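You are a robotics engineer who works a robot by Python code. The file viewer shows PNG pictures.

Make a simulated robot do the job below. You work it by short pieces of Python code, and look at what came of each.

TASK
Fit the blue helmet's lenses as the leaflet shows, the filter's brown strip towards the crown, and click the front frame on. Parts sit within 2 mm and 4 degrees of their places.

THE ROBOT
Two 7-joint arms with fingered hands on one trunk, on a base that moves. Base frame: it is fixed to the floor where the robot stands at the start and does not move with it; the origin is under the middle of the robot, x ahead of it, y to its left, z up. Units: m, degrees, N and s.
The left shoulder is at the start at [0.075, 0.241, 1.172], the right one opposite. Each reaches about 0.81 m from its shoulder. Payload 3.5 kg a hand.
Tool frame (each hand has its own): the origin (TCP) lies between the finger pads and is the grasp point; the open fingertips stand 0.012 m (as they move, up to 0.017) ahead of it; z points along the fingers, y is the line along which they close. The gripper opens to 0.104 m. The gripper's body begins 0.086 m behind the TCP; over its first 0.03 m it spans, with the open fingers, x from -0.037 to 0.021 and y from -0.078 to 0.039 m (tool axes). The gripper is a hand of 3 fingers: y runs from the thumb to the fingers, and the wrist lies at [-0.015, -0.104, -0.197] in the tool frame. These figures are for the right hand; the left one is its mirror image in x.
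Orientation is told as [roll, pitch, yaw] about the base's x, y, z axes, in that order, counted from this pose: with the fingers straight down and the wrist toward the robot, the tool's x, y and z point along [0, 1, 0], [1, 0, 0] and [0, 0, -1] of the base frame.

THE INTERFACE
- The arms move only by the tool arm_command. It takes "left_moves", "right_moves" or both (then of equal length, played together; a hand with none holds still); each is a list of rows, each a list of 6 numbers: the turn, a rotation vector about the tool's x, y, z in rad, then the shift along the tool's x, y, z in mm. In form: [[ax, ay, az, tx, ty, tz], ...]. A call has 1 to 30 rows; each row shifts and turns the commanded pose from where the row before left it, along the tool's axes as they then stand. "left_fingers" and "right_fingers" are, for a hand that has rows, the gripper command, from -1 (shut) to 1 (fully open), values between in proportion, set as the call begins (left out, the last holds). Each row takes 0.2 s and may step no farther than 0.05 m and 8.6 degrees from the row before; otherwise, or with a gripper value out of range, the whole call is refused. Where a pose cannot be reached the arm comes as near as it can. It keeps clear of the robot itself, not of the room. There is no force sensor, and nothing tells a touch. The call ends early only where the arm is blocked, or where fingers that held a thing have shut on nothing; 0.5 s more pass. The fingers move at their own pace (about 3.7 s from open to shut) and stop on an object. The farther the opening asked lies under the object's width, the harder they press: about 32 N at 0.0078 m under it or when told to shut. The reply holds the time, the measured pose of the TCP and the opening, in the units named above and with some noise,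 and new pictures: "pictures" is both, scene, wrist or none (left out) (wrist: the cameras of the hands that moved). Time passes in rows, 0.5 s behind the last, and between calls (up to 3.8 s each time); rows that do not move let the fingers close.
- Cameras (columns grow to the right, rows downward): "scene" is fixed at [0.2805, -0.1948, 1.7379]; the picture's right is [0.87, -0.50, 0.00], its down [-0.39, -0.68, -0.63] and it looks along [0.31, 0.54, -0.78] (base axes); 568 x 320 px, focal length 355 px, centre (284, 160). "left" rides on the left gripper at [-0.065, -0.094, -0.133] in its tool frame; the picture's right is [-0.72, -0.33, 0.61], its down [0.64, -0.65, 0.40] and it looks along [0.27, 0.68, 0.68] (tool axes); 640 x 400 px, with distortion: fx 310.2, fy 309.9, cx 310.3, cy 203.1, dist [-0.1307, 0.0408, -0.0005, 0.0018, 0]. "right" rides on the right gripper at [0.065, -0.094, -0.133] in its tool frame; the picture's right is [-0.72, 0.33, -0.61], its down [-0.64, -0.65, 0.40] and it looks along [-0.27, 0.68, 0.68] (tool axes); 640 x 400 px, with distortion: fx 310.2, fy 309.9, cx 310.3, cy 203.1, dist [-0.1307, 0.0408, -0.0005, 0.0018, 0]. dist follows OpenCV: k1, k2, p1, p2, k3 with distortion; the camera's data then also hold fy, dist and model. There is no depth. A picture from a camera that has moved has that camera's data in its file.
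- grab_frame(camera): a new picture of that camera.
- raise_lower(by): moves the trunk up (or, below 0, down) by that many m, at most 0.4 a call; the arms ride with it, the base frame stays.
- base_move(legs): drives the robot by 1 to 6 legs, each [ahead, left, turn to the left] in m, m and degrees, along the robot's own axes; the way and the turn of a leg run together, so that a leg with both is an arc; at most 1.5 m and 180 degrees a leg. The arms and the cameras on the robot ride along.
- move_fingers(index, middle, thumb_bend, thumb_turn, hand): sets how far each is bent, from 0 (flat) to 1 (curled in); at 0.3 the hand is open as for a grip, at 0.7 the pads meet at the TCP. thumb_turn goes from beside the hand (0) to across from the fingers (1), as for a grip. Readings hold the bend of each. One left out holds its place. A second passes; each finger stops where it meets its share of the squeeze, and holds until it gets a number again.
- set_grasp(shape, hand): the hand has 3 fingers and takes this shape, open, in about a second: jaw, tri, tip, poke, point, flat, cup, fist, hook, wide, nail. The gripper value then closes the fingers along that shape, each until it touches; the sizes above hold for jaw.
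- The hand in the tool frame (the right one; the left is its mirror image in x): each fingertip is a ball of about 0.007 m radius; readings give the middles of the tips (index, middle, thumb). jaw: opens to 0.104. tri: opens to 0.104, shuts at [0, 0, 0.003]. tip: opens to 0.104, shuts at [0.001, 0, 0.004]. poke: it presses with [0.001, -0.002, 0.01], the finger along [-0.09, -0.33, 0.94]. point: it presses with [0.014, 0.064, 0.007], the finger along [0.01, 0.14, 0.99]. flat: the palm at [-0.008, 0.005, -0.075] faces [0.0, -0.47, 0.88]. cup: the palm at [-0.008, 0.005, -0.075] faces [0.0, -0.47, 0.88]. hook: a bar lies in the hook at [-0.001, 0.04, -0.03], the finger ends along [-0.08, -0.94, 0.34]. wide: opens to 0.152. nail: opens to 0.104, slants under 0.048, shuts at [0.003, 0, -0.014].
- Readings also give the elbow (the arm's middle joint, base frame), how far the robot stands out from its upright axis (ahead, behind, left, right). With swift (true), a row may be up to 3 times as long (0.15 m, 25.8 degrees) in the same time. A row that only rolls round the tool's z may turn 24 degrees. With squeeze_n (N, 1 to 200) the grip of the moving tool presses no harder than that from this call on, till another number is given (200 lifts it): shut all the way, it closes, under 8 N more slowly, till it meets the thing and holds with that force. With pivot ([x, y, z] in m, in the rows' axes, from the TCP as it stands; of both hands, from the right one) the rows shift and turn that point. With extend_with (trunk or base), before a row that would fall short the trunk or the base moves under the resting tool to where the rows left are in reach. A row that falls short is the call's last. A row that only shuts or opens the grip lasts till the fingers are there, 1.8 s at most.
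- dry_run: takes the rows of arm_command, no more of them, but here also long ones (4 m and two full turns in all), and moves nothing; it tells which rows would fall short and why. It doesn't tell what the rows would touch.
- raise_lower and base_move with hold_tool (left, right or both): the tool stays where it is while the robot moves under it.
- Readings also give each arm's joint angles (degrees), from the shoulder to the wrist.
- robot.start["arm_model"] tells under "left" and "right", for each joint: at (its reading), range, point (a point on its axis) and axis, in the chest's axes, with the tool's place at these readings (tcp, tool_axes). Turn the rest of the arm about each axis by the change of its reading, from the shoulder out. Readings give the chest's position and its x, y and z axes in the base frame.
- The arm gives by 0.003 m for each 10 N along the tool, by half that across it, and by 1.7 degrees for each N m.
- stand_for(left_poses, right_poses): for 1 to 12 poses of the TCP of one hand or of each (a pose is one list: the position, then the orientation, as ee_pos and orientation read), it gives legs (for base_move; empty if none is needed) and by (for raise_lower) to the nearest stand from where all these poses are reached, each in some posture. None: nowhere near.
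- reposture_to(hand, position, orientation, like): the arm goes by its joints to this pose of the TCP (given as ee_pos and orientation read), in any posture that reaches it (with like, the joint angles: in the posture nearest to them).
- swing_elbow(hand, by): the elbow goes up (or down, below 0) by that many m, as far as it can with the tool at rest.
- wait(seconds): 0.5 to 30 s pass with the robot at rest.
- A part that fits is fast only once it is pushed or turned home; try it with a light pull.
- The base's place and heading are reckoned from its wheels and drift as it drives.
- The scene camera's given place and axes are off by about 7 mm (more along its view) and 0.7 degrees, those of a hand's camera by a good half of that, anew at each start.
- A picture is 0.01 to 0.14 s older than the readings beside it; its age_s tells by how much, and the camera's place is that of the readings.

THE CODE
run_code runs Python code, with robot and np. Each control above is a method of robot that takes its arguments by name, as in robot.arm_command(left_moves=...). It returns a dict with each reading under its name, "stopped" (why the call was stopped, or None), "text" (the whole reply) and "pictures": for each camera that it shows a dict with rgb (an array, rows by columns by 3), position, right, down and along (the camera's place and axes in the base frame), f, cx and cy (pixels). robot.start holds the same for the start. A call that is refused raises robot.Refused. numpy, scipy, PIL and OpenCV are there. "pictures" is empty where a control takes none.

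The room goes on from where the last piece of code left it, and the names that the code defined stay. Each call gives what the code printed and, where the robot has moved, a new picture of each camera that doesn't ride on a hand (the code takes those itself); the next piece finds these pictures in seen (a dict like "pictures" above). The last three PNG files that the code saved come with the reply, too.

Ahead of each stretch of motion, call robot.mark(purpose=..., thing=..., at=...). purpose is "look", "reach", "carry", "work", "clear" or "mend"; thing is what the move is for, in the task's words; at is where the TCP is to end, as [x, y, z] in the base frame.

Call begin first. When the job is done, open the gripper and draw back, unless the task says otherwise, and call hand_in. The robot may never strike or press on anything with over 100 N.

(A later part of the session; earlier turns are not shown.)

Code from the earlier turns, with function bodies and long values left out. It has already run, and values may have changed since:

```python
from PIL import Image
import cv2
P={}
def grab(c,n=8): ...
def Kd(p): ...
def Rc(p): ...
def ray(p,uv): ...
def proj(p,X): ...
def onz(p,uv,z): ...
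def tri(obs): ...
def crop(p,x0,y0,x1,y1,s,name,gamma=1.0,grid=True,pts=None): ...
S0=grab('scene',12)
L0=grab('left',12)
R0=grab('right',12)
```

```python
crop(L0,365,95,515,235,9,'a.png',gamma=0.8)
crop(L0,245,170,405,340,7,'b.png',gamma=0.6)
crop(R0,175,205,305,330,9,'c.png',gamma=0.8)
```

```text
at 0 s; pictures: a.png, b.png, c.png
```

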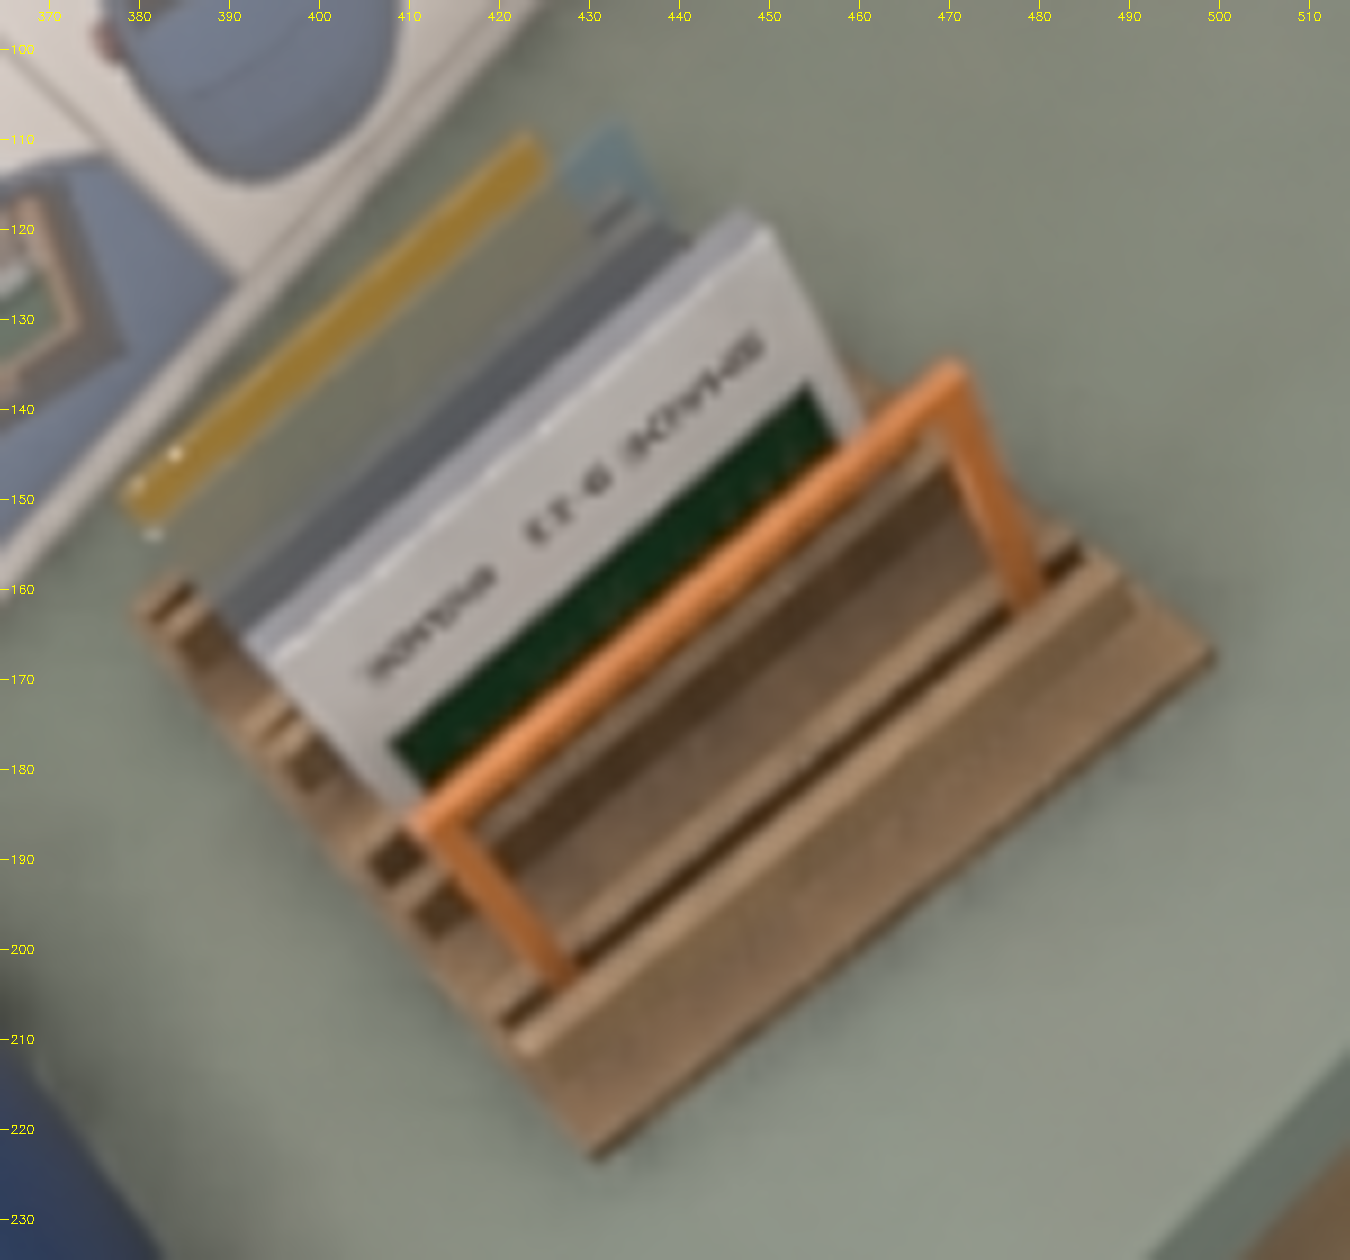

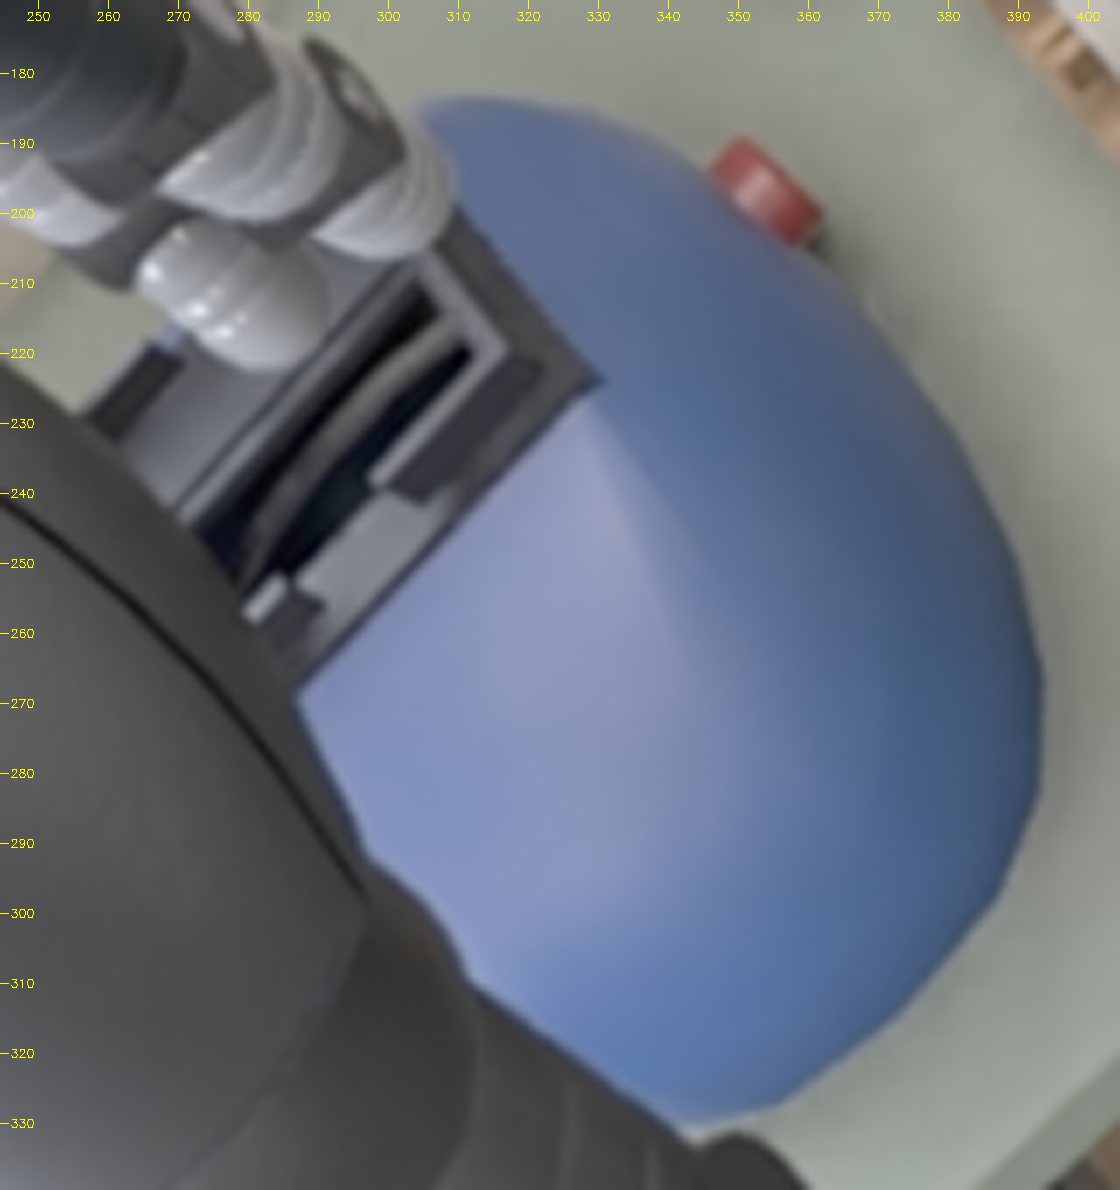

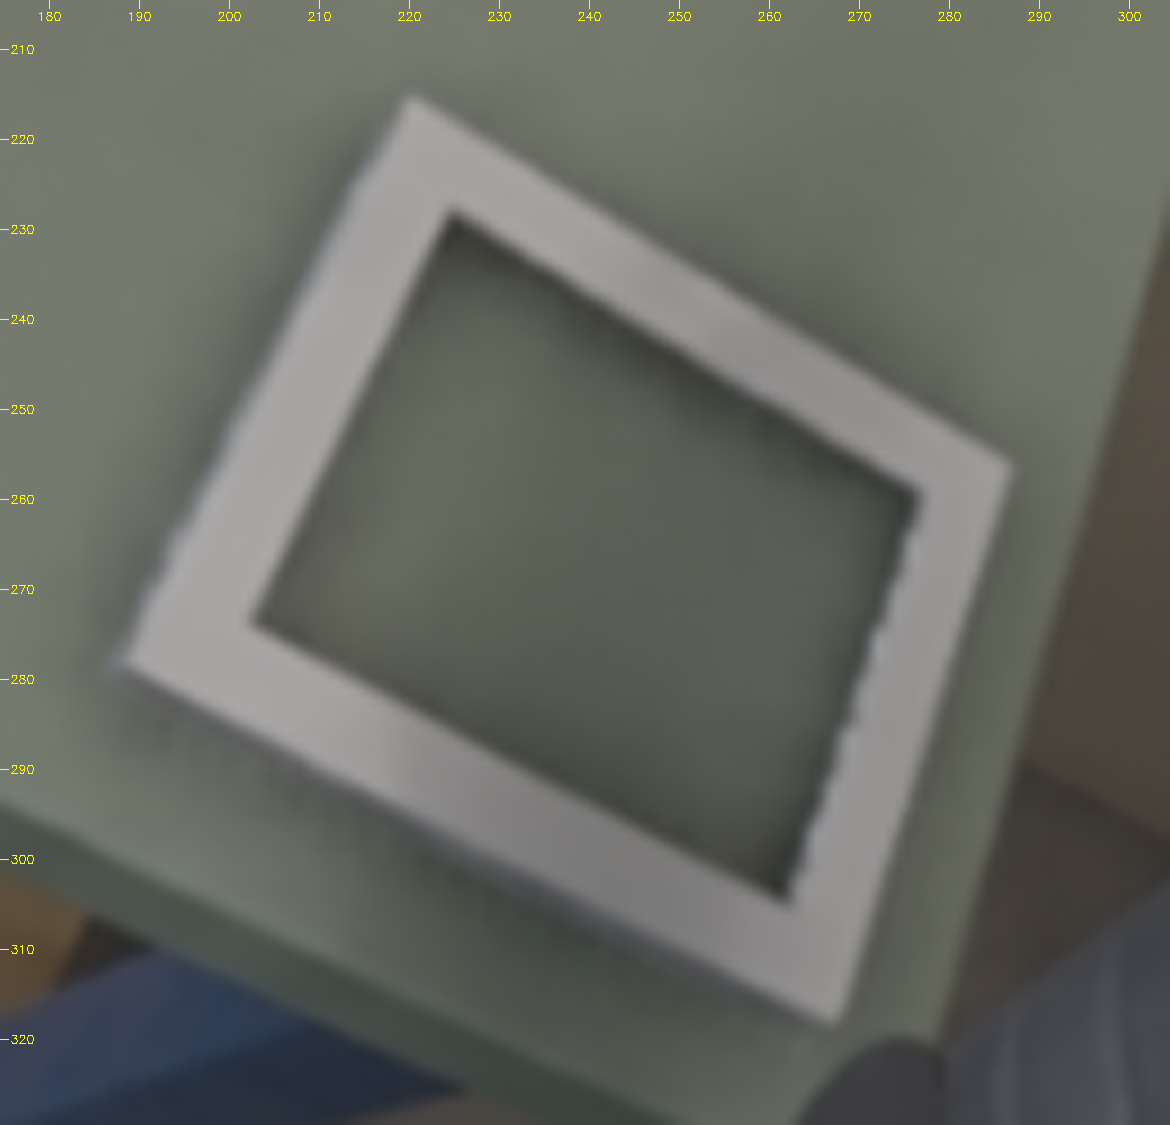

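```python
pts={
'gL':[(257.2,180.8),(411.2,185.8),(28.5,74.1)],
'gR':[(276.6,210.8),(470.6,135.1),(113.8,144.8)],
'fLn':[(271.6,174.5),(394.7,168.1),(66.4,59.5)],
'fLf':[(274.5,173.3),(391.5,165.4),(72.4,56.6)],
'fRn':[(292,203.5),(449.8,120.1),(142.8,124.5)],
'fRf':[(294.7,202.2),(446.9,117.3),(147.4,120.5)],
'cL':[(284.5,168.7),(381.2,153.9),(95.6,47.1)],
'cR':[(306.2,196.2),(433.4,107.8),(165.9,108.1)],
'yL':[(299.7,170.2),(378.1,149.5),(119.9,57.1)],
'yR':[(320.2,195.8),(423.4,108.9),(179.1,107.8)],
'rNL':[(252.2,198),(430.6,223.2),(8.1,124.8)],
'rNR':[None,(499.5,166.9),(103.8,199.5)],
'rFR':[(327.4,206.6),None,(184.5,128.8)],
'FrFL':[(328.5,257.3),(577.5,27),(220.3,215.1)],
'FrFR':[(364,296.5),None,(287.1,255.9)],
'FrNL':[(296.8,283.3),(523,84),(188.1,278.1)],
'FrNR':[None,None,(267.6,318.4)],
'lfBL':[(303.8,161.6),(358.3,167.3),(111.2,47.3)],
'lfBR':[(408.2,259.4),(495.2,16),(308.3,189)],
'lfTL':[(348.7,77.8),(247.2,67.8),None],
'lfTR':[(483.2,171.3),None,(414.8,67.1)],
'hNR':[(245.6,141.8),(331,223.8),None],
}
cams=[S0,L0,R0]
for k,v in pts.items():
    o=[(c,np.array(u)) for c,u in zip(cams,v) if u is not None]
    if len(o)>1:
        X,e=tri(o);print(k,np.round(X,4),[list(x) for x in e])
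crop(L0,510,15,640,125,9,'a.png',gamma=0.8)
crop(S0,285,245,385,320,10,'b.png',gamma=0.8)
```

```text
gL [0.4956 0.3278 0.9485] [[np.float64(0.1), np.float64(0.0)], [np.float64(-0.8), np.float64(-0.8)], [np.float64(-1.7), np.float64(1.2)]]
gR [0.4959 0.2197 0.949 ] [[np.float64(0.1), np.float64(-0.2)], [np.float64(-0.5), np.float64(-0.5)], [np.float64(-0.8), np.float64(1.2)]]
fLn [0.5409 0.3283 0.9478] [[np.float64(0.3), np.float64(-0.3)], [np.float64(-0.0), np.float64(-0.5)], [np.float64(-1.4), np.float64(0.9)]]
fLf [0.5503 0.3292 0.9466] [[np.float64(0.2), np.float64(-0.4)], [np.float64(0.0), np.float64(-0.5)], [np.float64(-1.1), np.float64(1.1)]]
fRn [0.5421 0.2198 0.9475] [[np.float64(0.2), np.float64(-0.3)], [np.float64(-0.0), np.float64(-0.4)], [np.float64(-0.9), np.float64(0.8)]]
fRf [0.5498 0.2195 0.9485] [[np.float64(0.1), np.float64(-0.4)], [np.float64(-0.3), np.float64(-0.5)], [np.float64(-0.7), np.float64(1.3)]]
cL [0.5825 0.3289 0.9478] [[np.float64(0.3), np.float64(-0.6)], [np.float64(0.3), np.float64(-0.6)], [np.float64(-1.5), np.float64(1.0)]]
cR [0.5852 0.22   0.947 ] [[np.float64(0.0), np.float64(0.1)], [np.float64(-0.6), np.float64(-0.6)], [np.float64(-0.7), np.float64(0.6)]]
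yL [0.6328 0.3281 0.9087] [[np.float64(0.1), np.float64(-0.6)], [np.float64(0.2), np.float64(-0.3)], [np.float64(-0.5), np.float64(0.9)]]
yR [0.6339 0.2216 0.9104] [[np.float64(0.0), np.float64(-0.0)], [np.float64(-0.4), np.float64(-0.4)], [np.float64(-0.4), np.float64(0.6)]]
rNL [0.4802 0.3436 0.8534] [[np.float64(-0.0), np.float64(-0.1)], [np.float64(-1.0), np.float64(-0.8)], [np.float64(-0.8), np.float64(1.7)]]
rNR [0.4806 0.2044 0.8554] [[np.float64(-0.8), np.float64(-0.5)], [np.float64(-0.5), np.float64(1.0)]]
rFR [0.6517 0.2044 0.8634] [[np.float64(-0.0), np.float64(-0.1)], [np.float64(0.0), np.float64(0.1)]]
FrFL [0.5135 0.055  0.9675] [[np.float64(-10.2), np.float64(0.3)], [np.float64(-21.2), np.float64(9.9)], [np.float64(25.3), np.float64(10.2)]]
FrFR [ 0.5854 -0.0492  0.8672] [[np.float64(0.0), np.float64(-0.1)], [np.float64(-0.0), np.float64(0.1)]]
FrNL [0.4794 0.0732 0.8977] [[np.float64(3.5), np.float64(-13.4)], [np.float64(45.7), np.float64(7.7)], [np.float64(7.6), np.float64(-22.9)]]
lfBL [0.6844 0.383  0.8554] [[np.float64(0.3), np.float64(-0.2)], [np.float64(0.2), np.float64(-0.4)], [np.float64(-1.2), np.float64(0.1)]]
lfBR [ 0.7461 -0.0297  0.859 ] [[np.float64(0.1), np.float64(0.0)], [np.float64(0.3), np.float64(-0.0)], [np.float64(-0.1), np.float64(-0.3)]]
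lfTL [0.8301 0.4059 1.1151] [[np.float64(-0.1), np.float64(-0.8)], [np.float64(1.1), np.float64(0.1)]]
lfTR [ 0.8902 -0.0068  1.1165] [[np.float64(0.1), np.float64(0.3)], [np.float64(-0.0), np.float64(-0.4)]]
hNR [0.5255 0.4601 0.9621] [[np.float64(-0.0), np.float64(0.1)], [np.float64(-0.1), np.float64(-0.0)]]
at 0 s; pictures: a.png, b.png
```

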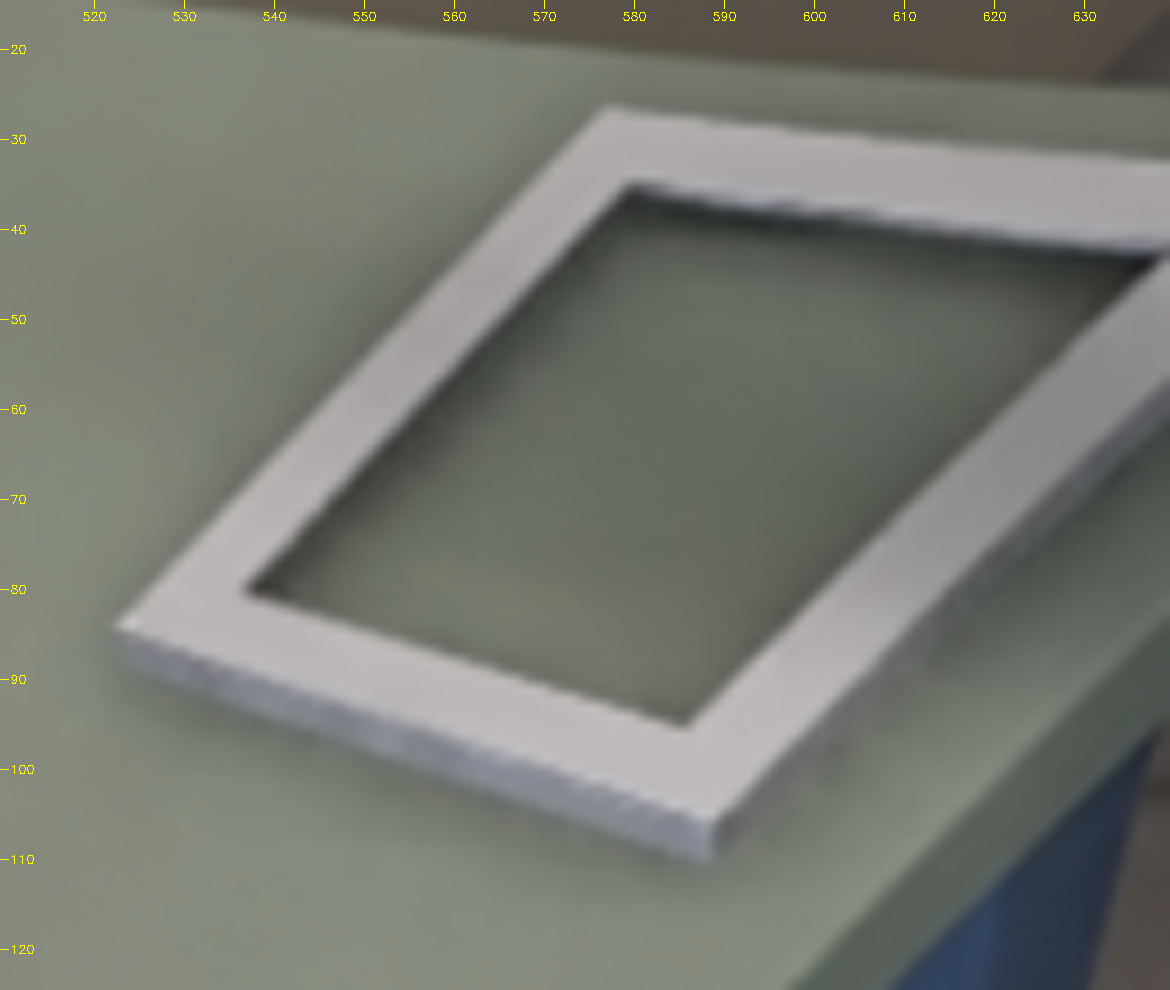

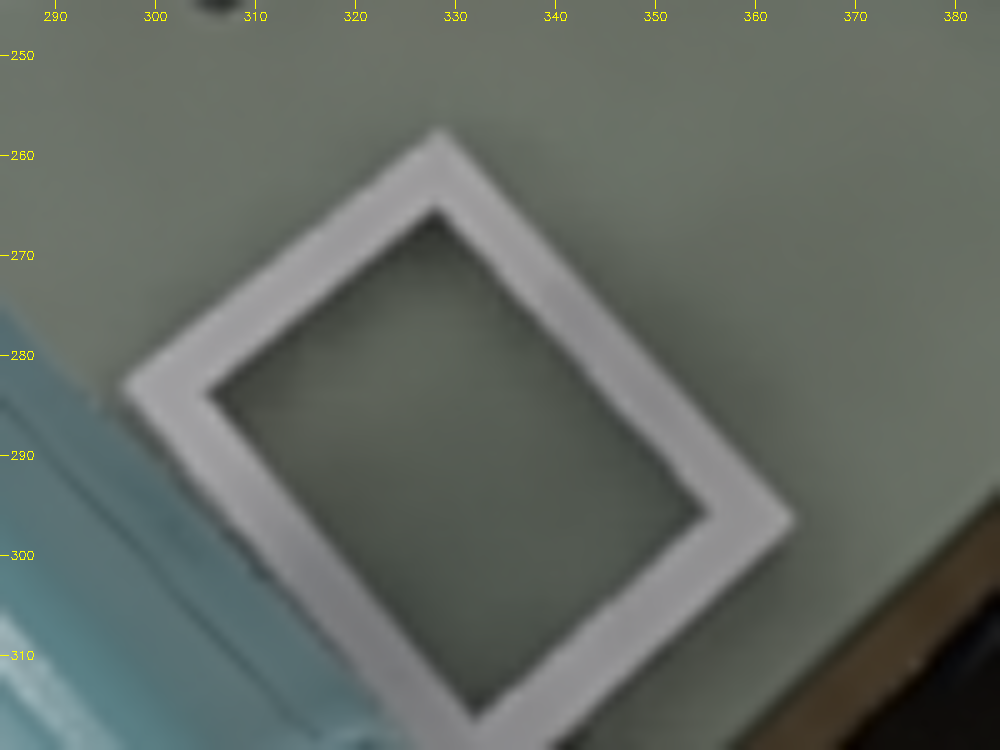

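```python
np.set_printoptions(precision=4,suppress=True,linewidth=160)
print(tri([(S0,np.array((245.9,135.3))),(L0,np.array((317.1,219.5)))]))
for z in (0.978,):
    for uv in [(223.7,112.5),(249.3,98.7),(272.3,120.5),(245.9,135.3)]: print(z,onz(S0,uv,z))
for uv in [(221,116),(275.5,124.7),(245.6,141.8)]: print(onz(S0,uv,0.962))
for uv in [(317.1,219.5),(298.5,239),(285.2,253.5)]: print('wall',onz(L0,uv,0.978))
print('FL',tri([(S0,np.array((328.5,257.1))),(L0,np.array((522,83.8))),(R0,np.array((220.3,215.1)))]))
print('FR',tri([(S0,np.array((364.3,296.5))),(L0,np.array((576.7,26.2))),(R0,np.array((287.1,255.9)))]))
print('NL',tri([(S0,np.array((296.5,283.0))),(L0,np.array((588.5,105.5))),(R0,np.array((188.1,278.1)))]))
for uv in [(220.3,215.1),(287.1,255.9),(267.6,318.4),(188.1,278.1),(224.6,227.4),(277,259.2),(262.5,305.5),(202,273.8)]: print('frame',onz(R0,uv,0.866))
for uv in [(176,147),(289,87),(457,221),(205,188)]: print('table',onz(S0,uv,0.853))
for uv in [(0,204),(258,334)]: print('tableR',onz(R0,uv,0.853))
def onx(p,uv,x):
    v=ray(p,uv); return p['position']+v*(x-p['position'][0])/v[0]
for uv in [(66.4,59.5),(68.6,85.9),(131.2,138.5),(142.8,124.5),(126,153)]: print('filter',onx(R0,uv,0.5415))
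print(robot.start['text'])
```

```text
(array([0.5328, 0.469 , 0.9808]), [array([ 0.1, -0.6]), array([1.2, 0.3])])
0.978 [0.5149 0.5891 0.978 ]
0.978 [0.6112 0.6067 0.978 ]
0.978 [0.6281 0.4844 0.978 ]
0.978 [0.5324 0.4693 0.978 ]
[0.5062 0.5953 0.962 ]
[0.6353 0.478  0.962 ]
[0.5257 0.4604 0.962 ]
wall [0.5374 0.4717 0.978 ]
wall [0.5315 0.516  0.978 ]
wall [0.5262 0.5491 0.978 ]
FL (array([0.5678, 0.0759, 0.8656]), [array([0. , 0.1]), array([-0.2, -0.2]), array([-0.3,  0. ])])
FR (array([ 0.5859, -0.0496,  0.866 ]), [array([-0.1,  0.1]), array([-0.5, -0.2]), array([-0.1,  0.2])])
NL (array([0.4617, 0.0599, 0.8649]), [array([ 0., -0.]), array([-0.7, -0.2]), array([-0.2,  0.7])])
frame [0.5679 0.0756 0.866 ]
frame [ 0.5864 -0.0496  0.866 ]
frame [ 0.4807 -0.0651  0.866 ]
frame [0.4623 0.0604 0.866 ]
frame [0.5559 0.0597 0.866 ]
frame [ 0.5695 -0.0366  0.866 ]
frame [ 0.4923 -0.0492  0.866 ]
frame [0.4781 0.0486 0.866 ]
table [0.351  0.6457 0.853 ]
table [0.8272 0.723  0.853 ]
table [ 0.9458 -0.0107  0.853 ]
table [0.3729 0.4456 0.853 ]
tableR [0.4071 0.2739 0.853 ]
tableR [ 0.4588 -0.0676  0.853 ]
filter [0.5415 0.3271 0.9499]
filter [0.5415 0.3214 0.912 ]
filter [0.5415 0.2262 0.9126]
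filter [0.5415 0.2189 0.9507]
filter [0.5415 0.2262 0.8779]
time: 0.0
left_ee_pos: [0.3133, 0.3925, 1.1989]
left_orientation: [0.0, 0.1, 0.0]
left_grip_width: 0.1038
left_shape: jaw
left_bend: [0.3, 0.3, 0.3, 0.97]
left_fingertips: [[-0.006, 0.0579, 0.0028], [0.0111, 0.0592, 0.004], [0.0002, -0.0591, 0.0022]]
left_joint angles: [78.1, 101.3, -16.9, 127.2, 107.3, -96.6, 33.5]
left_elbow: [0.0363, 0.5386, 1.2161]
right_ee_pos: [0.4057, 0.0491, 1.133]
right_orientation: [0.0, 0.0, 0.0]
right_grip_width: 0.1036
right_shape: jaw
right_bend: [0.3, 0.3, 0.3, 0.97]
right_fingertips: [[0.0061, 0.0578, 0.0029], [-0.0115, 0.0588, 0.0037], [0.0004, -0.0588, 0.0019]]
right_joint angles: [126.9, 6.0, -83.6, 107.5, -96.9, 97.8, -79.5]
right_elbow: [0.3426, -0.2444, 1.3195]
trunk travel left (down, up): [-0.269, 0.485]
robot x, y, heading: [-0.0002, -0.0031, -0.1]
stands out: [0.483, 0.24, 0.609, 0.306]
chest position: [0.0553, -0.0011, 1.1747]
chest axes: [[0.9881, 0.0, -0.1537], [0.0, 1.0, 0.0], [0.1537, 0.0, 0.9881]]
at 0 s; pictures: none, as the robot has not moved
```

```python
from scipy.spatial.transform import Rotation as Rot, Slerp
from scipy.optimize import least_squares
AM=robot.start['arm_model']
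RZ0=np.array([[0,1,0],[1,0,0],[0,0,-1.]]).T
def rpy2R(o): return Rot.from_euler('xyz',o,degrees=True).as_matrix()@RZ0
def R2rpy(R): return Rot.from_matrix(R@RZ0.T).as_euler('xyz',degrees=True)
def orth(R):
    U,_,V=np.linalg.svd(R);return U@V
def rv(v): return Rot.from_rotvec(np.array(v,float)).as_matrix()
def rax(a,deg): a=np.array(a,float); return rv(a/np.linalg.norm(a)*np.radians(deg))
def fk(h,q,chest,full=False):
    m=AM[h];R=np.eye(3);t=np.zeros(3);J=[]
    for i in range(7):
        a=np.array(m['axis'][i]);a=a/np.linalg.norm(a);p=np.array(m['point'][i])
        J.append(R@p+t)
        Ri=rv(a*np.radians(q[i]-m['at'][i]));ti=p-Ri@p
        t=R@ti+t;R=R@Ri
    cp,cR=chest
    pos=cp+cR@(R@np.array(m['tcp'])+t);Rt=cR@R@orth(np.array(m['tool_axes']).T)
    if full: return pos,Rt,[cp+cR@j for j in J]
    return pos,Rt
def chest_of(r): return np.array(r['chest position']),orth(np.array(r['chest axes']).T)
ch0=chest_of(robot.start)
for h in ['left','right']:
    p,R,J=fk(h,robot.start[h+'_joint angles'],ch0,True);print(p,R2rpy(R));print(np.array(J))
def ik(h,pos,R,chest,q0,w=1e-4,elb=None):
    rg=np.array(AM[h]['range']);q0=np.clip(q0,rg[:,0]+1,rg[:,1]-1)
    def f(q):
        p,Rt,J=fk(h,q,chest,True)
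        return np.r_[(p-pos)*5,Rot.from_matrix(Rt@R.T).as_rotvec(),w*(q-q0)]
    s=least_squares(f,q0,bounds=(rg[:,0],rg[:,1]),x_scale=50,max_nfev=60)
    return s.x,np.linalg.norm(s.fun[:6])
def sols(h,pos,R,chest,n=14,seed=0):
    rg=np.array(AM[h]['range']);g=np.random.default_rng(seed);out=[]
    for i in range(n):
        q0=np.array(robot.start[h+'_joint angles']) if i==0 else g.uniform(rg[:,0],rg[:,1])*0.7
        q,e=ik(h,np.array(pos),R,chest,q0,1e-5)
        if e<3e-3: out.append((round(np.minimum(q-rg[:,0],rg[:,1]-q).min()),np.round(q),np.round(fk(h,q,chest,True)[2][3],2),i))
    return out
for d in [(0,0.17,0)]:
    ch=(ch0[0]+np.array(d),ch0[1])
    for nm,h,p,o in [('pickY60','right',(0.633,0.235,0.896),(60,0,0)),('pickG45','right',(0.496,0.23,0.94),(45,0,0)),('place','left',(0.575,0.54,0.97),(0,0,9)),('frameL','left',(0.524,0.005,0.865),(0,0,8.4)),('frameR','right',(0.524,0.005,0.865),(0,0,8.4)),('placeR','right',(0.575,0.54,0.98),(0,0,9))]:
        print(nm)
        for s in sols(h,p,rpy2R(o),ch,8): print('  ',s)
```

```text
[0.3129 0.3926 1.1978] [-0.0287  0.0358  0.0363]
[[0.0751 0.1724 1.1716]
 [0.0751 0.2394 1.1716]
 [0.0585 0.3282 1.1779]
 [0.0372 0.5368 1.2153]
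 [0.0963 0.5114 1.2834]
 [0.2087 0.4078 1.3951]
 [0.2416 0.4078 1.3512]]
[0.4066 0.0473 1.1337] [0.0039 0.0204 0.0357]
[[ 0.0751 -0.1746  1.1716]
 [ 0.0751 -0.2416  1.1716]
 [ 0.1545 -0.251   1.214 ]
 [ 0.3409 -0.2448  1.317 ]
 [ 0.3451 -0.1523  1.331 ]
 [ 0.3022  0.032   1.331 ]
 [ 0.3353  0.0322  1.287 ]]
pickY60
   (39, array([  73.,   19.,  -84.,   70., -125.,   13.,  -95.]), array([ 0.34, -0.14,  1.04]), 0)
   (41, array([ 70.,  18., -80.,  70.,  57., -15.,  79.]), array([ 0.34, -0.14,  1.04]), 1)
   (21, array([  45.,   -2.,  -25.,   70., -133.,   44., -145.]), array([ 0.27, -0.05,  0.94]), 2)
   (42, array([ 81.,  19., -98.,  70.,  31.,  -7., 120.]), array([ 0.35, -0.14,  1.08]), 4)
   (42, array([ 73.,  19., -85.,  70.,  54., -13.,  86.]), array([ 0.34, -0.14,  1.05]), 5)
   (28, array([  49.,    5.,  -37.,   70., -128.,   38., -136.]), array([ 0.29, -0.08,  0.96]), 6)
   (38, array([  60.,   15.,  -62.,   70., -122.,   24., -118.]), array([ 0.32, -0.13,  1.  ]), 7)
pickG45
   (11, array([  79.,   29.,  -88.,  114., -153.,   51.,  -64.]), array([ 0.34, -0.19,  1.08]), 0)
   (30, array([ 70.,  28., -77., 114.,  28., -55., 106.]), array([ 0.32, -0.19,  1.04]), 1)
   (5, array([  36.,    7.,  -37.,  114., -159.,   74., -115.]), array([ 0.23, -0.09,  0.91]), 2)
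   (30, array([ 88.,  29., -98., 114.,  26., -48., 126.]), array([ 0.35, -0.19,  1.12]), 4)
   (30, array([ 52.,  21., -57., 114.,  27., -64.,  87.]), array([ 0.28, -0.16,  0.97]), 5)
   (10, array([  48.,   19.,  -52.,  114., -154.,   66.,  -98.]), array([ 0.27, -0.15,  0.96]), 6)
   (12, array([  62.,   26.,  -69.,  114., -152.,   59.,  -82.]), array([ 0.31, -0.18,  1.01]), 7)
place
   (37, array([ 66.,  60., -47., 101.,  52., -78.,  41.]), array([0.23, 0.66, 1.1 ]), 0)
   (19, array([  50.,   45.,  -18.,  101., -141.,   92., -153.]), array([0.24, 0.62, 1.02]), 2)
   (0, array([123., -23., 123., 101., -69., -51., -80.]), array([0.34, 0.31, 1.28]), 3)
   (9, array([  50.,    8.,   17.,  101.,    1., -106.,  -10.]), array([0.29, 0.46, 0.97]), 6)
   (36, array([  74.,   63.,  -59.,  101., -124.,   73., -136.]), array([0.23, 0.67, 1.12]), 7)
frameL
   (1, array([ 84., -22., -94.,  55.,  41., -82.,  91.]), array([0.33, 0.27, 1.1 ]), 0)
   (0, array([ 87., -23., -98.,  55.,  45., -81.,  93.]), array([0.34, 0.27, 1.11]), 1)
   (0, array([  74.,  -23.,  -79.,   55., -157.,   88.,  -97.]), array([0.32, 0.27, 1.06]), 2)
   (0, array([ 73., -23., -77.,  55.,  21., -88.,  82.]), array([0.32, 0.27, 1.06]), 3)
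   (0, array([ 73., -23., -77.,  55.,  21., -88.,  82.]), array([0.32, 0.27, 1.06]), 5)
   (0, array([ 73., -23., -77.,  55.,  21., -88.,  82.]), array([0.32, 0.27, 1.06]), 6)
   (1, array([  85.,  -22.,  -95.,   55., -138.,   82.,  -88.]), array([0.33, 0.27, 1.1 ]), 7)
frameR
   (25, array([  93.,   45., -104.,  113., -139.,   61., -104.]), array([ 0.3 , -0.27,  1.14]), 0)
   (15, array([  52.,   39.,  -53.,  113., -149.,   81., -132.]), array([ 0.26, -0.24,  1.  ]), 2)
   (0, array([ 28., -23.,   8., 113., -14., -93., -23.]), array([0.19, 0.04, 0.92]), 3)
   (15, array([ 27.,  -8.,  -3., 113.,  -4., -95.,  -7.]), array([ 0.2 , -0.03,  0.9 ]), 6)
   (19, array([  62.,   43.,  -66.,  113., -145.,   76., -124.]), array([ 0.27, -0.26,  1.04]), 7)
placeR
at 0 s; pictures: none, as the robot has not moved
```

```python
rr=[robot.grab_frame(camera='left') for i in range(8)]
print(rr[0].keys()); print(rr[0]['text'])
for r in rr:
    p=r['pictures']['left'];print(r.get('time'),r.get('left_ee_pos'),r.get('left_orientation'),p['position'],p['along'],r.get('left_joint angles'))
```

```text
dict_keys(['stopped', 'text', 'taken', 'pictures'])
taken
None None None [0.2194 0.33   1.3309] [ 0.6842  0.2683 -0.6782] None
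None None None [0.2194 0.33   1.3309] [ 0.6842  0.2683 -0.6782] None
None None None [0.2194 0.33   1.3309] [ 0.6842  0.2683 -0.6782] None
None None None [0.2194 0.33   1.3309] [ 0.6842  0.2683 -0.6782] None
None None None [0.2194 0.33   1.3309] [ 0.6842  0.2683 -0.6782] None
None None None [0.2194 0.33   1.3309] [ 0.6842  0.2683 -0.6782] None
None None None [0.2194 0.33   1.3309] [ 0.6842  0.2683 -0.6782] None
None None None [0.2194 0.33   1.3309] [ 0.6842  0.2683 -0.6782] None
at 0 s; pictures: none, as the robot has not moved
```

```python
def pose_of(r,h): return np.array(r[h+'_ee_pos'],float),rpy2R(r[h+'_orientation'])
cmd={h:pose_of(robot.start,h) for h in ('left','right')}
def row_between(a,b):
    return list(Rot.from_matrix(a[1].T@b[1]).as_rotvec())+list(a[1].T@(b[0]-a[0])*1000)
def rows_of(a,poses):
    out=[]
    for b in poses: out.append([float(x) for x in row_between(a,b)]);a=b
    return out
def PP(p,o): return (np.array(p,float),rpy2R(o))
off=np.array([0.03,0.13,0])
Rp=rpy2R((50,0,0))
W=[(np.array([0.633,0.18,0.95])-off,Rp),(np.array([0.633,0.235,0.896])-off,Rp),(np.array([0.633,0.235,1.02])-off,Rp),(np.array([0.54,0.28,1.08])-off,rax((0,1,0),-90)@Rp)]
r=robot.dry_run(right_moves=rows_of(cmd['right'],W));print(r)
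W=[PP(np.array([0.55,0.32,1.08])-off,(0,0,0)),PP(np.array([0.57,0.54,1.05])-off,(0,0,9)),PP(np.array([0.57,0.54,0.97])-off,(0,0,9)),PP(np.array([0.57,0.54,1.05])-off,(0,0,9)),PP(np.array([0.524,0.005,1.0])-off,(0,0,8)),PP(np.array([0.524,0.005,0.865])-off,(0,0,8))]
r=robot.dry_run(left_moves=rows_of(cmd['left'],W));print(r)
```

```text
{'stopped': None, 'text': 'right hand would fall short: row 4 (row 4: joint 5 at its end (1 is at the shoulder); short by 0.093 m and 69.0 degrees; another posture of the arm reaches the last pose; with extend_with the robot looks for a place from which the rows are in reach)\nright fingertips at the last pose, as now bent (base frame): [[0.508, 0.156, 1.139], [0.522, 0.145, 1.14], [0.512, 0.151, 1.022]]', 'right hand would fall short': 'row 4 (row 4: joint 5 at its end (1 is at the shoulder); short by 0.093 m and 69.0 degrees; another posture of the arm reaches the last pose; with extend_with the robot looks for a place from which the rows are in reach)', 'right fingertips at the last pose, as now bent (base frame)': [[0.508, 0.156, 1.139], [0.522, 0.145, 1.14], [0.512, 0.151, 1.022]], 'pictures': {}}
{'stopped': None, 'text': 'left hand would fall short: row 5, 6 (row 5: the arm would meet the other arm; short by 0.234 m and 0.0 degrees; another posture of the arm reaches the last pose; with extend_with the robot looks for a place from which the rows are in reach)\nleft fingertips at the last pose, as now bent (base frame): [[0.553, -0.122, 0.863], [0.552, -0.105, 0.862], [0.437, -0.132, 0.864]]', 'left hand would fall short': 'row 5, 6 (row 5: the arm would meet the other arm; short by 0.234 m and 0.0 degrees; another posture of the arm reaches the last pose; with extend_with the robot looks for a place from which the rows are in reach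)', 'left fingertips at the last pose, as now bent (base frame)': [[0.553, -0.122, 0.863], [0.552, -0.105, 0.862], [0.437, -0.132, 0.864]], 'pictures': {}}
at 0 s; pictures: scene
```

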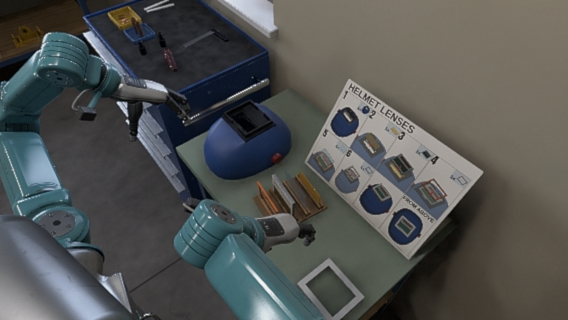

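```python
ch=(ch0[0]+off,ch0[1])
# plate frame columns: n,w,u  (identity in the rack)
def relR(al,pw,pu): return np.array([0,pw,pu]),rpy2R((al,0,0))
def relL(sg):
    z=np.array([-1.,0,0]);y=np.array([0,0,1.])*sg
    return np.zeros(3),np.stack([np.cross(y,z),y,z],1)
def search(sg,qR0,qL0,al=50,target=np.array([0.53,0.27,1.10]),seed=0,R0=None):
    rR=relR(al,-0.04,0.025);rL=relL(sg)
    rg=np.array(AM['left']['range']);g=np.random.default_rng(seed)
    def f(x):
        qR,qL,p,R=x[:7],x[7:14],x[14:17]/100,rv(np.radians(x[17:20]))
        out=[]
        for h,q,rel,q0 in (('right',qR,rR,qR0),('left',qL,rL,qL0)):
            a,A,J=fk(h,q,ch,True)
            out+= [50*(a-p-R@rel[0]),10*Rot.from_matrix(A@(R@rel[1]).T).as_rotvec(),0.002*(q-q0)*np.array([1,1,1,1,.7,.7,.5]),0.03*np.maximum(0,25-np.minimum(q-rg[:,0],rg[:,1]-q))]
        out.append(np.array([3,1.5,3])*(p-target))
        return np.concatenate(out)
    x0=np.r_[qR0,qL0,target*100,R0]
    s=least_squares(f,x0,max_nfev=60)
    x=s.x;R=rv(np.radians(x[17:20]))
    print('cost',round(s.cost,3),'qR',np.round(x[:7]),'qL',np.round(x[7:14]),'p',x[14:17]/100,'rv',np.round(x[17:]),'\n  n',R[:,0],'u',R[:,2],'R',np.round(R2rpy(R@rR[1])),'L',np.round(R2rpy(R@rL[1])),'elb',fk('right',x[:7],ch,True)[2][3],fk('left',x[7:14],ch,True)[2][3])
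    return x
qLp=ik('left',np.array((0.575,0.54,1.02)),rpy2R((0,0,9)),ch,np.array([66,70,-47,101,60,-78,41.]))[0]
qRa=ik('right',np.array((0.6,0.235,0.98)),Rp,ch,np.array([85,19,-94,70,-125,25,-85.]))[0]
qRb=qRa.copy();qRb[4]+=180;qRb[5]*=-1;qRb[6]+=180
print(qLp,qRa,qRb)
for q in (qRa,qRb):
    print('sym');search(-1,q,qLp,R0=[0,-60,20])
    print('filter');search(1,q,qLp,R0=[60,0,60]);search(1,q,qLp,R0=[0,0,90]);search(1,q,qLp,R0=[0,-90,0])
```

```text
[ 70.0387  69.0769 -45.228  103.5705  61.6627 -79.565   36.7465] [  85.1597   19.5079  -86.6328   93.6305 -141.673    40.5943  -69.9904] [ 85.1597  19.5079 -86.6328  93.6305  38.327  -40.5943 110.0096]
sym
cost 0.006 qR [ 102.   23.  -83.  112. -139.   37. -131.] qL [ 76.  51. -43. 105.  94. -79.  71.] p [0.5308 0.2795 1.0985] rv [-29. -62.  40.] 
  n [0.2994 0.7292 0.6153] u [-0.9185  0.0458  0.3927] R [-10. -38.  68.] L [-48.  23.  -3.] elb [ 0.3931 -0.2035  1.1919] [0.3021 0.5912 1.1102]
filter
cost 0.018 qR [  53.   17.  -79.   95. -114.  -27.  -12.] qL [ 48.  49. -35.  94. 139. -59.  73.] p [0.531  0.2676 1.103 ] rv [99. 89.  3.] 
  n [ 0.245   0.8527 -0.4613] u [ 0.5124 -0.5178 -0.685 ] R [-169.   27.   74.] L [-129.   43.  -45.] elb [ 0.3171 -0.1703  0.9633] [0.2562 0.5877 1.0258]
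cost 0.028 qR [ 111.   24. -113.   89. -139.  -41. -147.] qL [  81.   44.  -46.   93.  121.  -90. -102.] p [0.52   0.2724 1.0994] rv [ -2. -96.  59.] 
  n [-0.3915  0.5034  0.7702] u [-0.7944 -0.6074 -0.0069] R [-41. -50. 128.] L [  40.    0. -143.] elb [ 0.3875 -0.2087  1.2226] [0.3331 0.5623 1.1207]
cost 0.096 qR [ 147.   -2. -121.  122. -143.   48. -151.] qL [ 62.  32. -43.  69. 143. -93. 151.] p [0.5405 0.2165 1.0696] rv [-103.  -92.   76.] 
  n [-0.1007  0.9174 -0.385 ] u [-0.8252 -0.2931 -0.4828] R [-72.  23.  96.] L [ 116.   29. -160.] elb [ 0.317  -0.0763  1.3853] [0.3309 0.5107 1.0274]
sym
cost 0.005 qR [ 99.  24. -85. 117.  23. -36.  60.] qL [ 76.  51. -43. 108.  89. -79.  69.] p [0.5317 0.2816 1.0985] rv [-28. -68.  36.] 
  n [0.2467 0.678  0.6924] u [-0.9516  0.0343  0.3054] R [-15. -44.  70.] L [-43.  18.  -2.] elb [ 0.3916 -0.2101  1.177 ] [0.3014 0.5927 1.1134]
filter
cost 0.019 qR [ 52.  17. -78.  98.  79.  24. 147.] qL [ 48.  41. -30.  86. 139. -70.  66.] p [0.529  0.2683 1.1035] rv [99. 80. -1.] 
  n [ 0.3676  0.7783 -0.509 ] u [ 0.4946 -0.6271 -0.6017] R [-176.   31.   65.] L [-130.   37.  -52.] elb [ 0.3116 -0.1719  0.9583] [0.2725 0.5584 1.0042]
cost 0.023 qR [ 92.  28. -87.  92.   4.  33.  45.] qL [  77.   43.  -39.  101.  111.  -90. -105.] p [0.5236 0.2706 1.1003] rv [  -8. -108.   58.] 
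  n [-0.5369  0.4803  0.6936] u [-0.7828 -0.5902 -0.1973] R [-56. -44. 138.] L [  45.   11. -143.] elb [ 0.3828 -0.2289  1.1416] [0.3291 0.562  1.1047]
cost 0.025 qR [  90.   12. -105.  119.  -33.  -59.    1.] qL [ 66.  58. -45.  99. 129. -72. 147.] p [0.5362 0.2897 1.0989] rv [-105. -133.   34.] 
  n [-0.2585  0.9562 -0.1374] u [-0.3391 -0.223  -0.9139] R [-107.    8.  105.] L [ 110.   66. -147.] elb [ 0.4018 -0.1447  1.1202] [0.2651 0.6141 1.0922]
at 0 s; pictures: none, as the robot has not moved
```

```python
off=np.array([0.04,0.12,0]);ch=(ch0[0]+off,ch0[1])
print(ik('left',np.array((0.524,0.005,0.865)),rpy2R((0,0,8.4)),ch,np.array([84,-10,-80,65,41,-82,91.]),1e-5))
print(ik('right',np.array((0.633,0.235,0.896)),Rp,ch,qRa,1e-5))
robot.mark(purpose='reach',thing='yellow inner lens',at=[0.446,0.169,1.133])
r=robot.base_move(legs=[[0.04,0.12,0]]);print(r['text']);last=r
S1=grab('scene',6);L1=grab('left',12);R1=grab('right',12)
CM={'left':np.array([-0.065,-0.094,-0.133]),'right':np.array([0.065,-0.094,-0.133])}
for h,p in (('left',L1),('right',R1)):
    a,A=pose_of(r,h);print(h,p['position'],A.T@(p['position']-a),'\n',A.T@Rc(p))
crop(L1,0,0,640,400,2,'a.png',gamma=0.7);crop(R1,0,0,640,400,2,'b.png',gamma=0.7)
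```

```text
(array([ 80.3684,  -9.172 , -91.45  ,  80.7308,  35.1419, -94.1356,  97.8491]), np.float64(2.4241600659308907e-07))
(array([  77.0034,   13.8508,  -89.051 ,   78.8281, -147.7987,   29.8643,  -71.9404]), np.float64(1.9557758983960793e-07))
time: 1.6
left_ee_pos: [0.3524, 0.5142, 1.1986]
left_orientation: [-0.2, 0.1, 0.3]
left_grip_width: 0.1038
left_shape: jaw
left_bend: [0.3, 0.3, 0.3, 0.97]
left_fingertips: [[-0.006, 0.0579, 0.0028], [0.0111, 0.0592, 0.004], [0.0002, -0.0591, 0.0022]]
left_joint angles: [78.2, 101.3, -16.9, 127.2, 107.3, -96.6, 33.5]
left_elbow: [0.0756, 0.658, 1.2141]
right_ee_pos: [0.4469, 0.1697, 1.1337]
right_orientation: [-0.1, 0.0, 0.3]
right_grip_width: 0.1036
right_shape: jaw
right_bend: [0.3, 0.3, 0.3, 0.97]
right_fingertips: [[0.0061, 0.0578, 0.0029], [-0.0115, 0.0588, 0.0037], [0.0004, -0.0588, 0.0019]]
right_joint angles: [126.9, 6.0, -83.6, 107.5, -96.9, 97.8, -79.5]
right_elbow: [0.3841, -0.1238, 1.3161]
trunk travel left (down, up): [-0.269, 0.485]
robot x, y, heading: [0.0375, 0.1164, 0.1]
stands out: [0.483, 0.24, 0.609, 0.305]
chest position: [0.0965, 0.1201, 1.1747]
chest axes: [[0.9881, 0.0023, -0.1538], [-0.0024, 1.0, -0.0006], [0.1538, 0.0009, 0.9881]]
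left [0.2582 0.4506 1.3309] [-0.0636 -0.0948 -0.1319] 
 [[-0.7169  0.6436  0.2678]
 [-0.3273 -0.6498  0.6861]
 [ 0.6156  0.4042  0.6765]]
right [0.352  0.2346 1.2645] [ 0.0652 -0.0946 -0.1309] 
 [[-0.7199 -0.6395 -0.27  ]
 [ 0.3246 -0.654   0.6834]
 [-0.6135  0.4043  0.6783]]
at 2 s; pictures: scene, a.png, b.png
```

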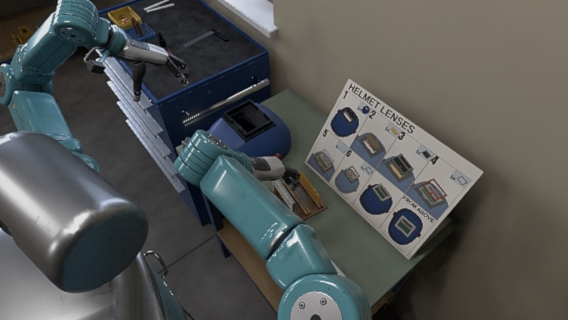

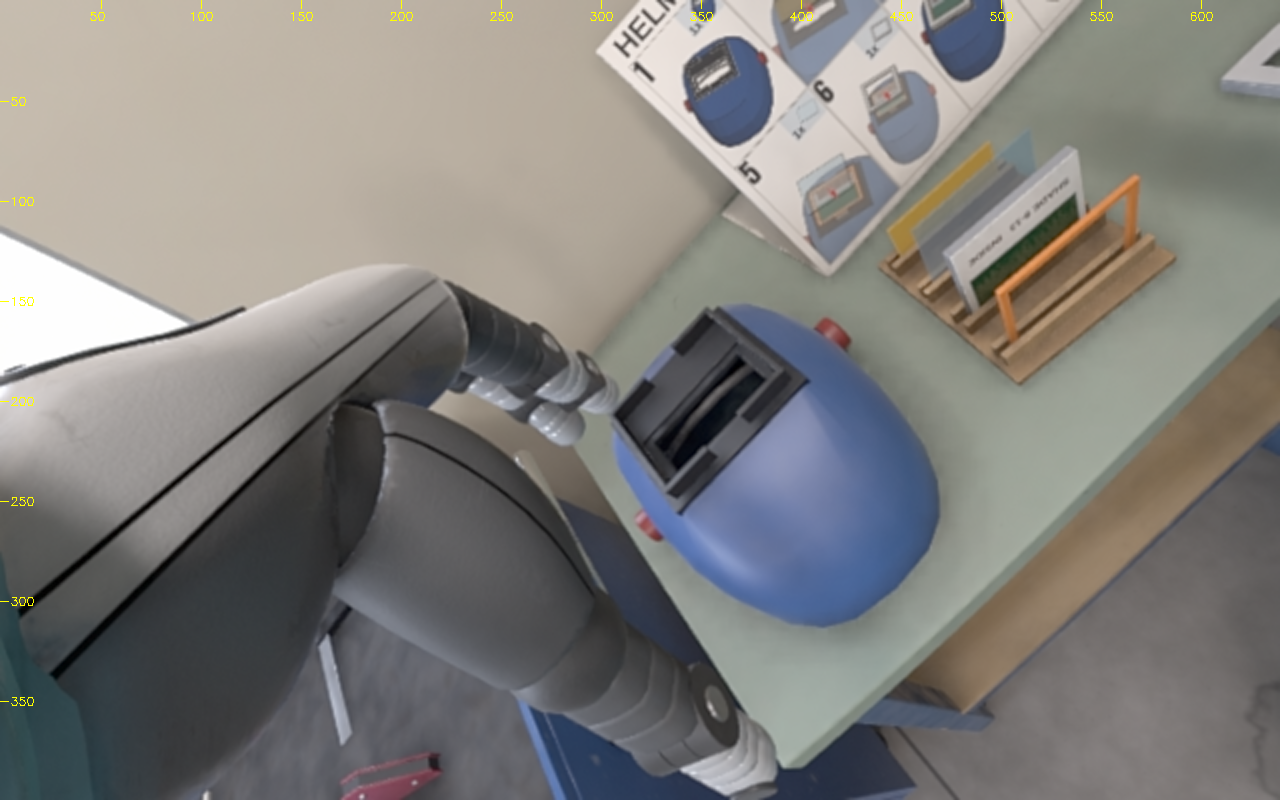

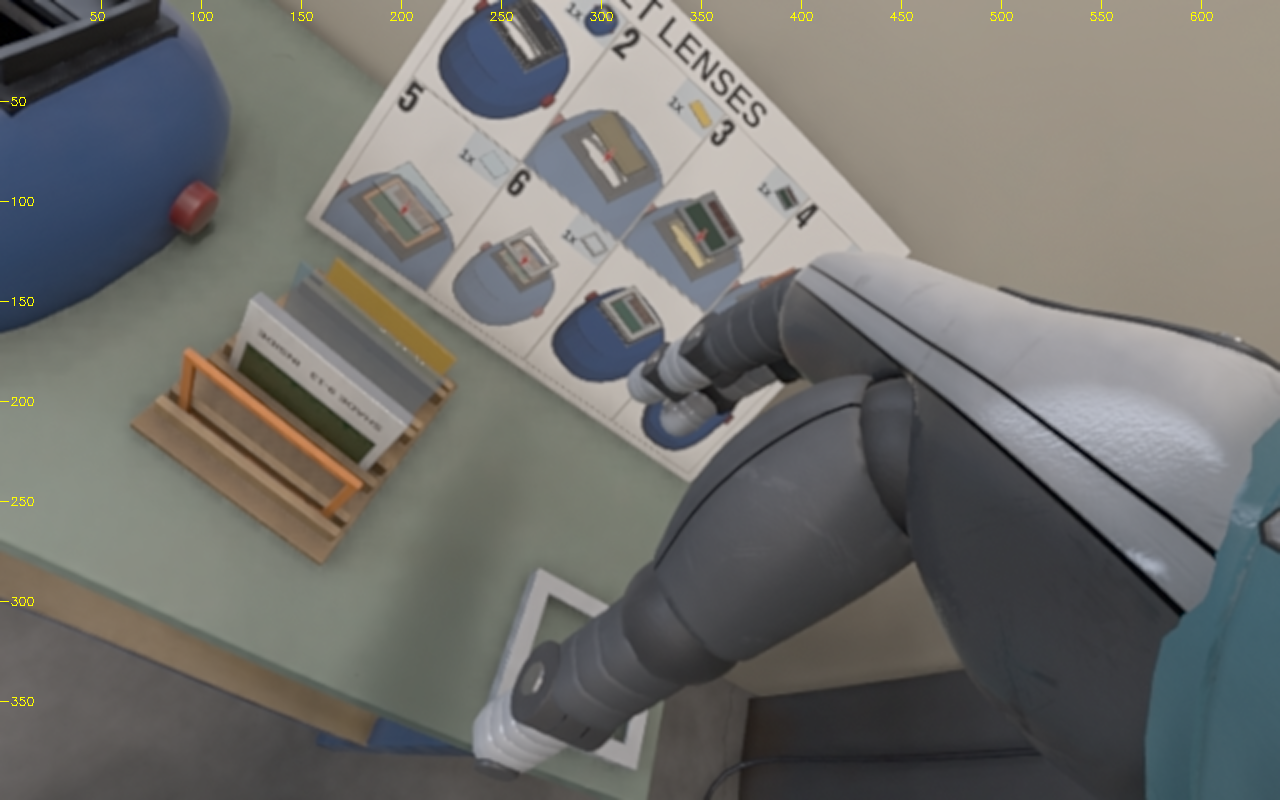

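```python
L1=grab('left',30)
crop(L1,298,145,413,265,10,'a.png',gamma=0.55)
crop(R1,55,115,240,290,7,'b.png',gamma=0.8)
crop(L1,430,55,600,200,8,'c.png',gamma=0.8)
```

```text
at 2 s; pictures: a.png, b.png, c.png
```

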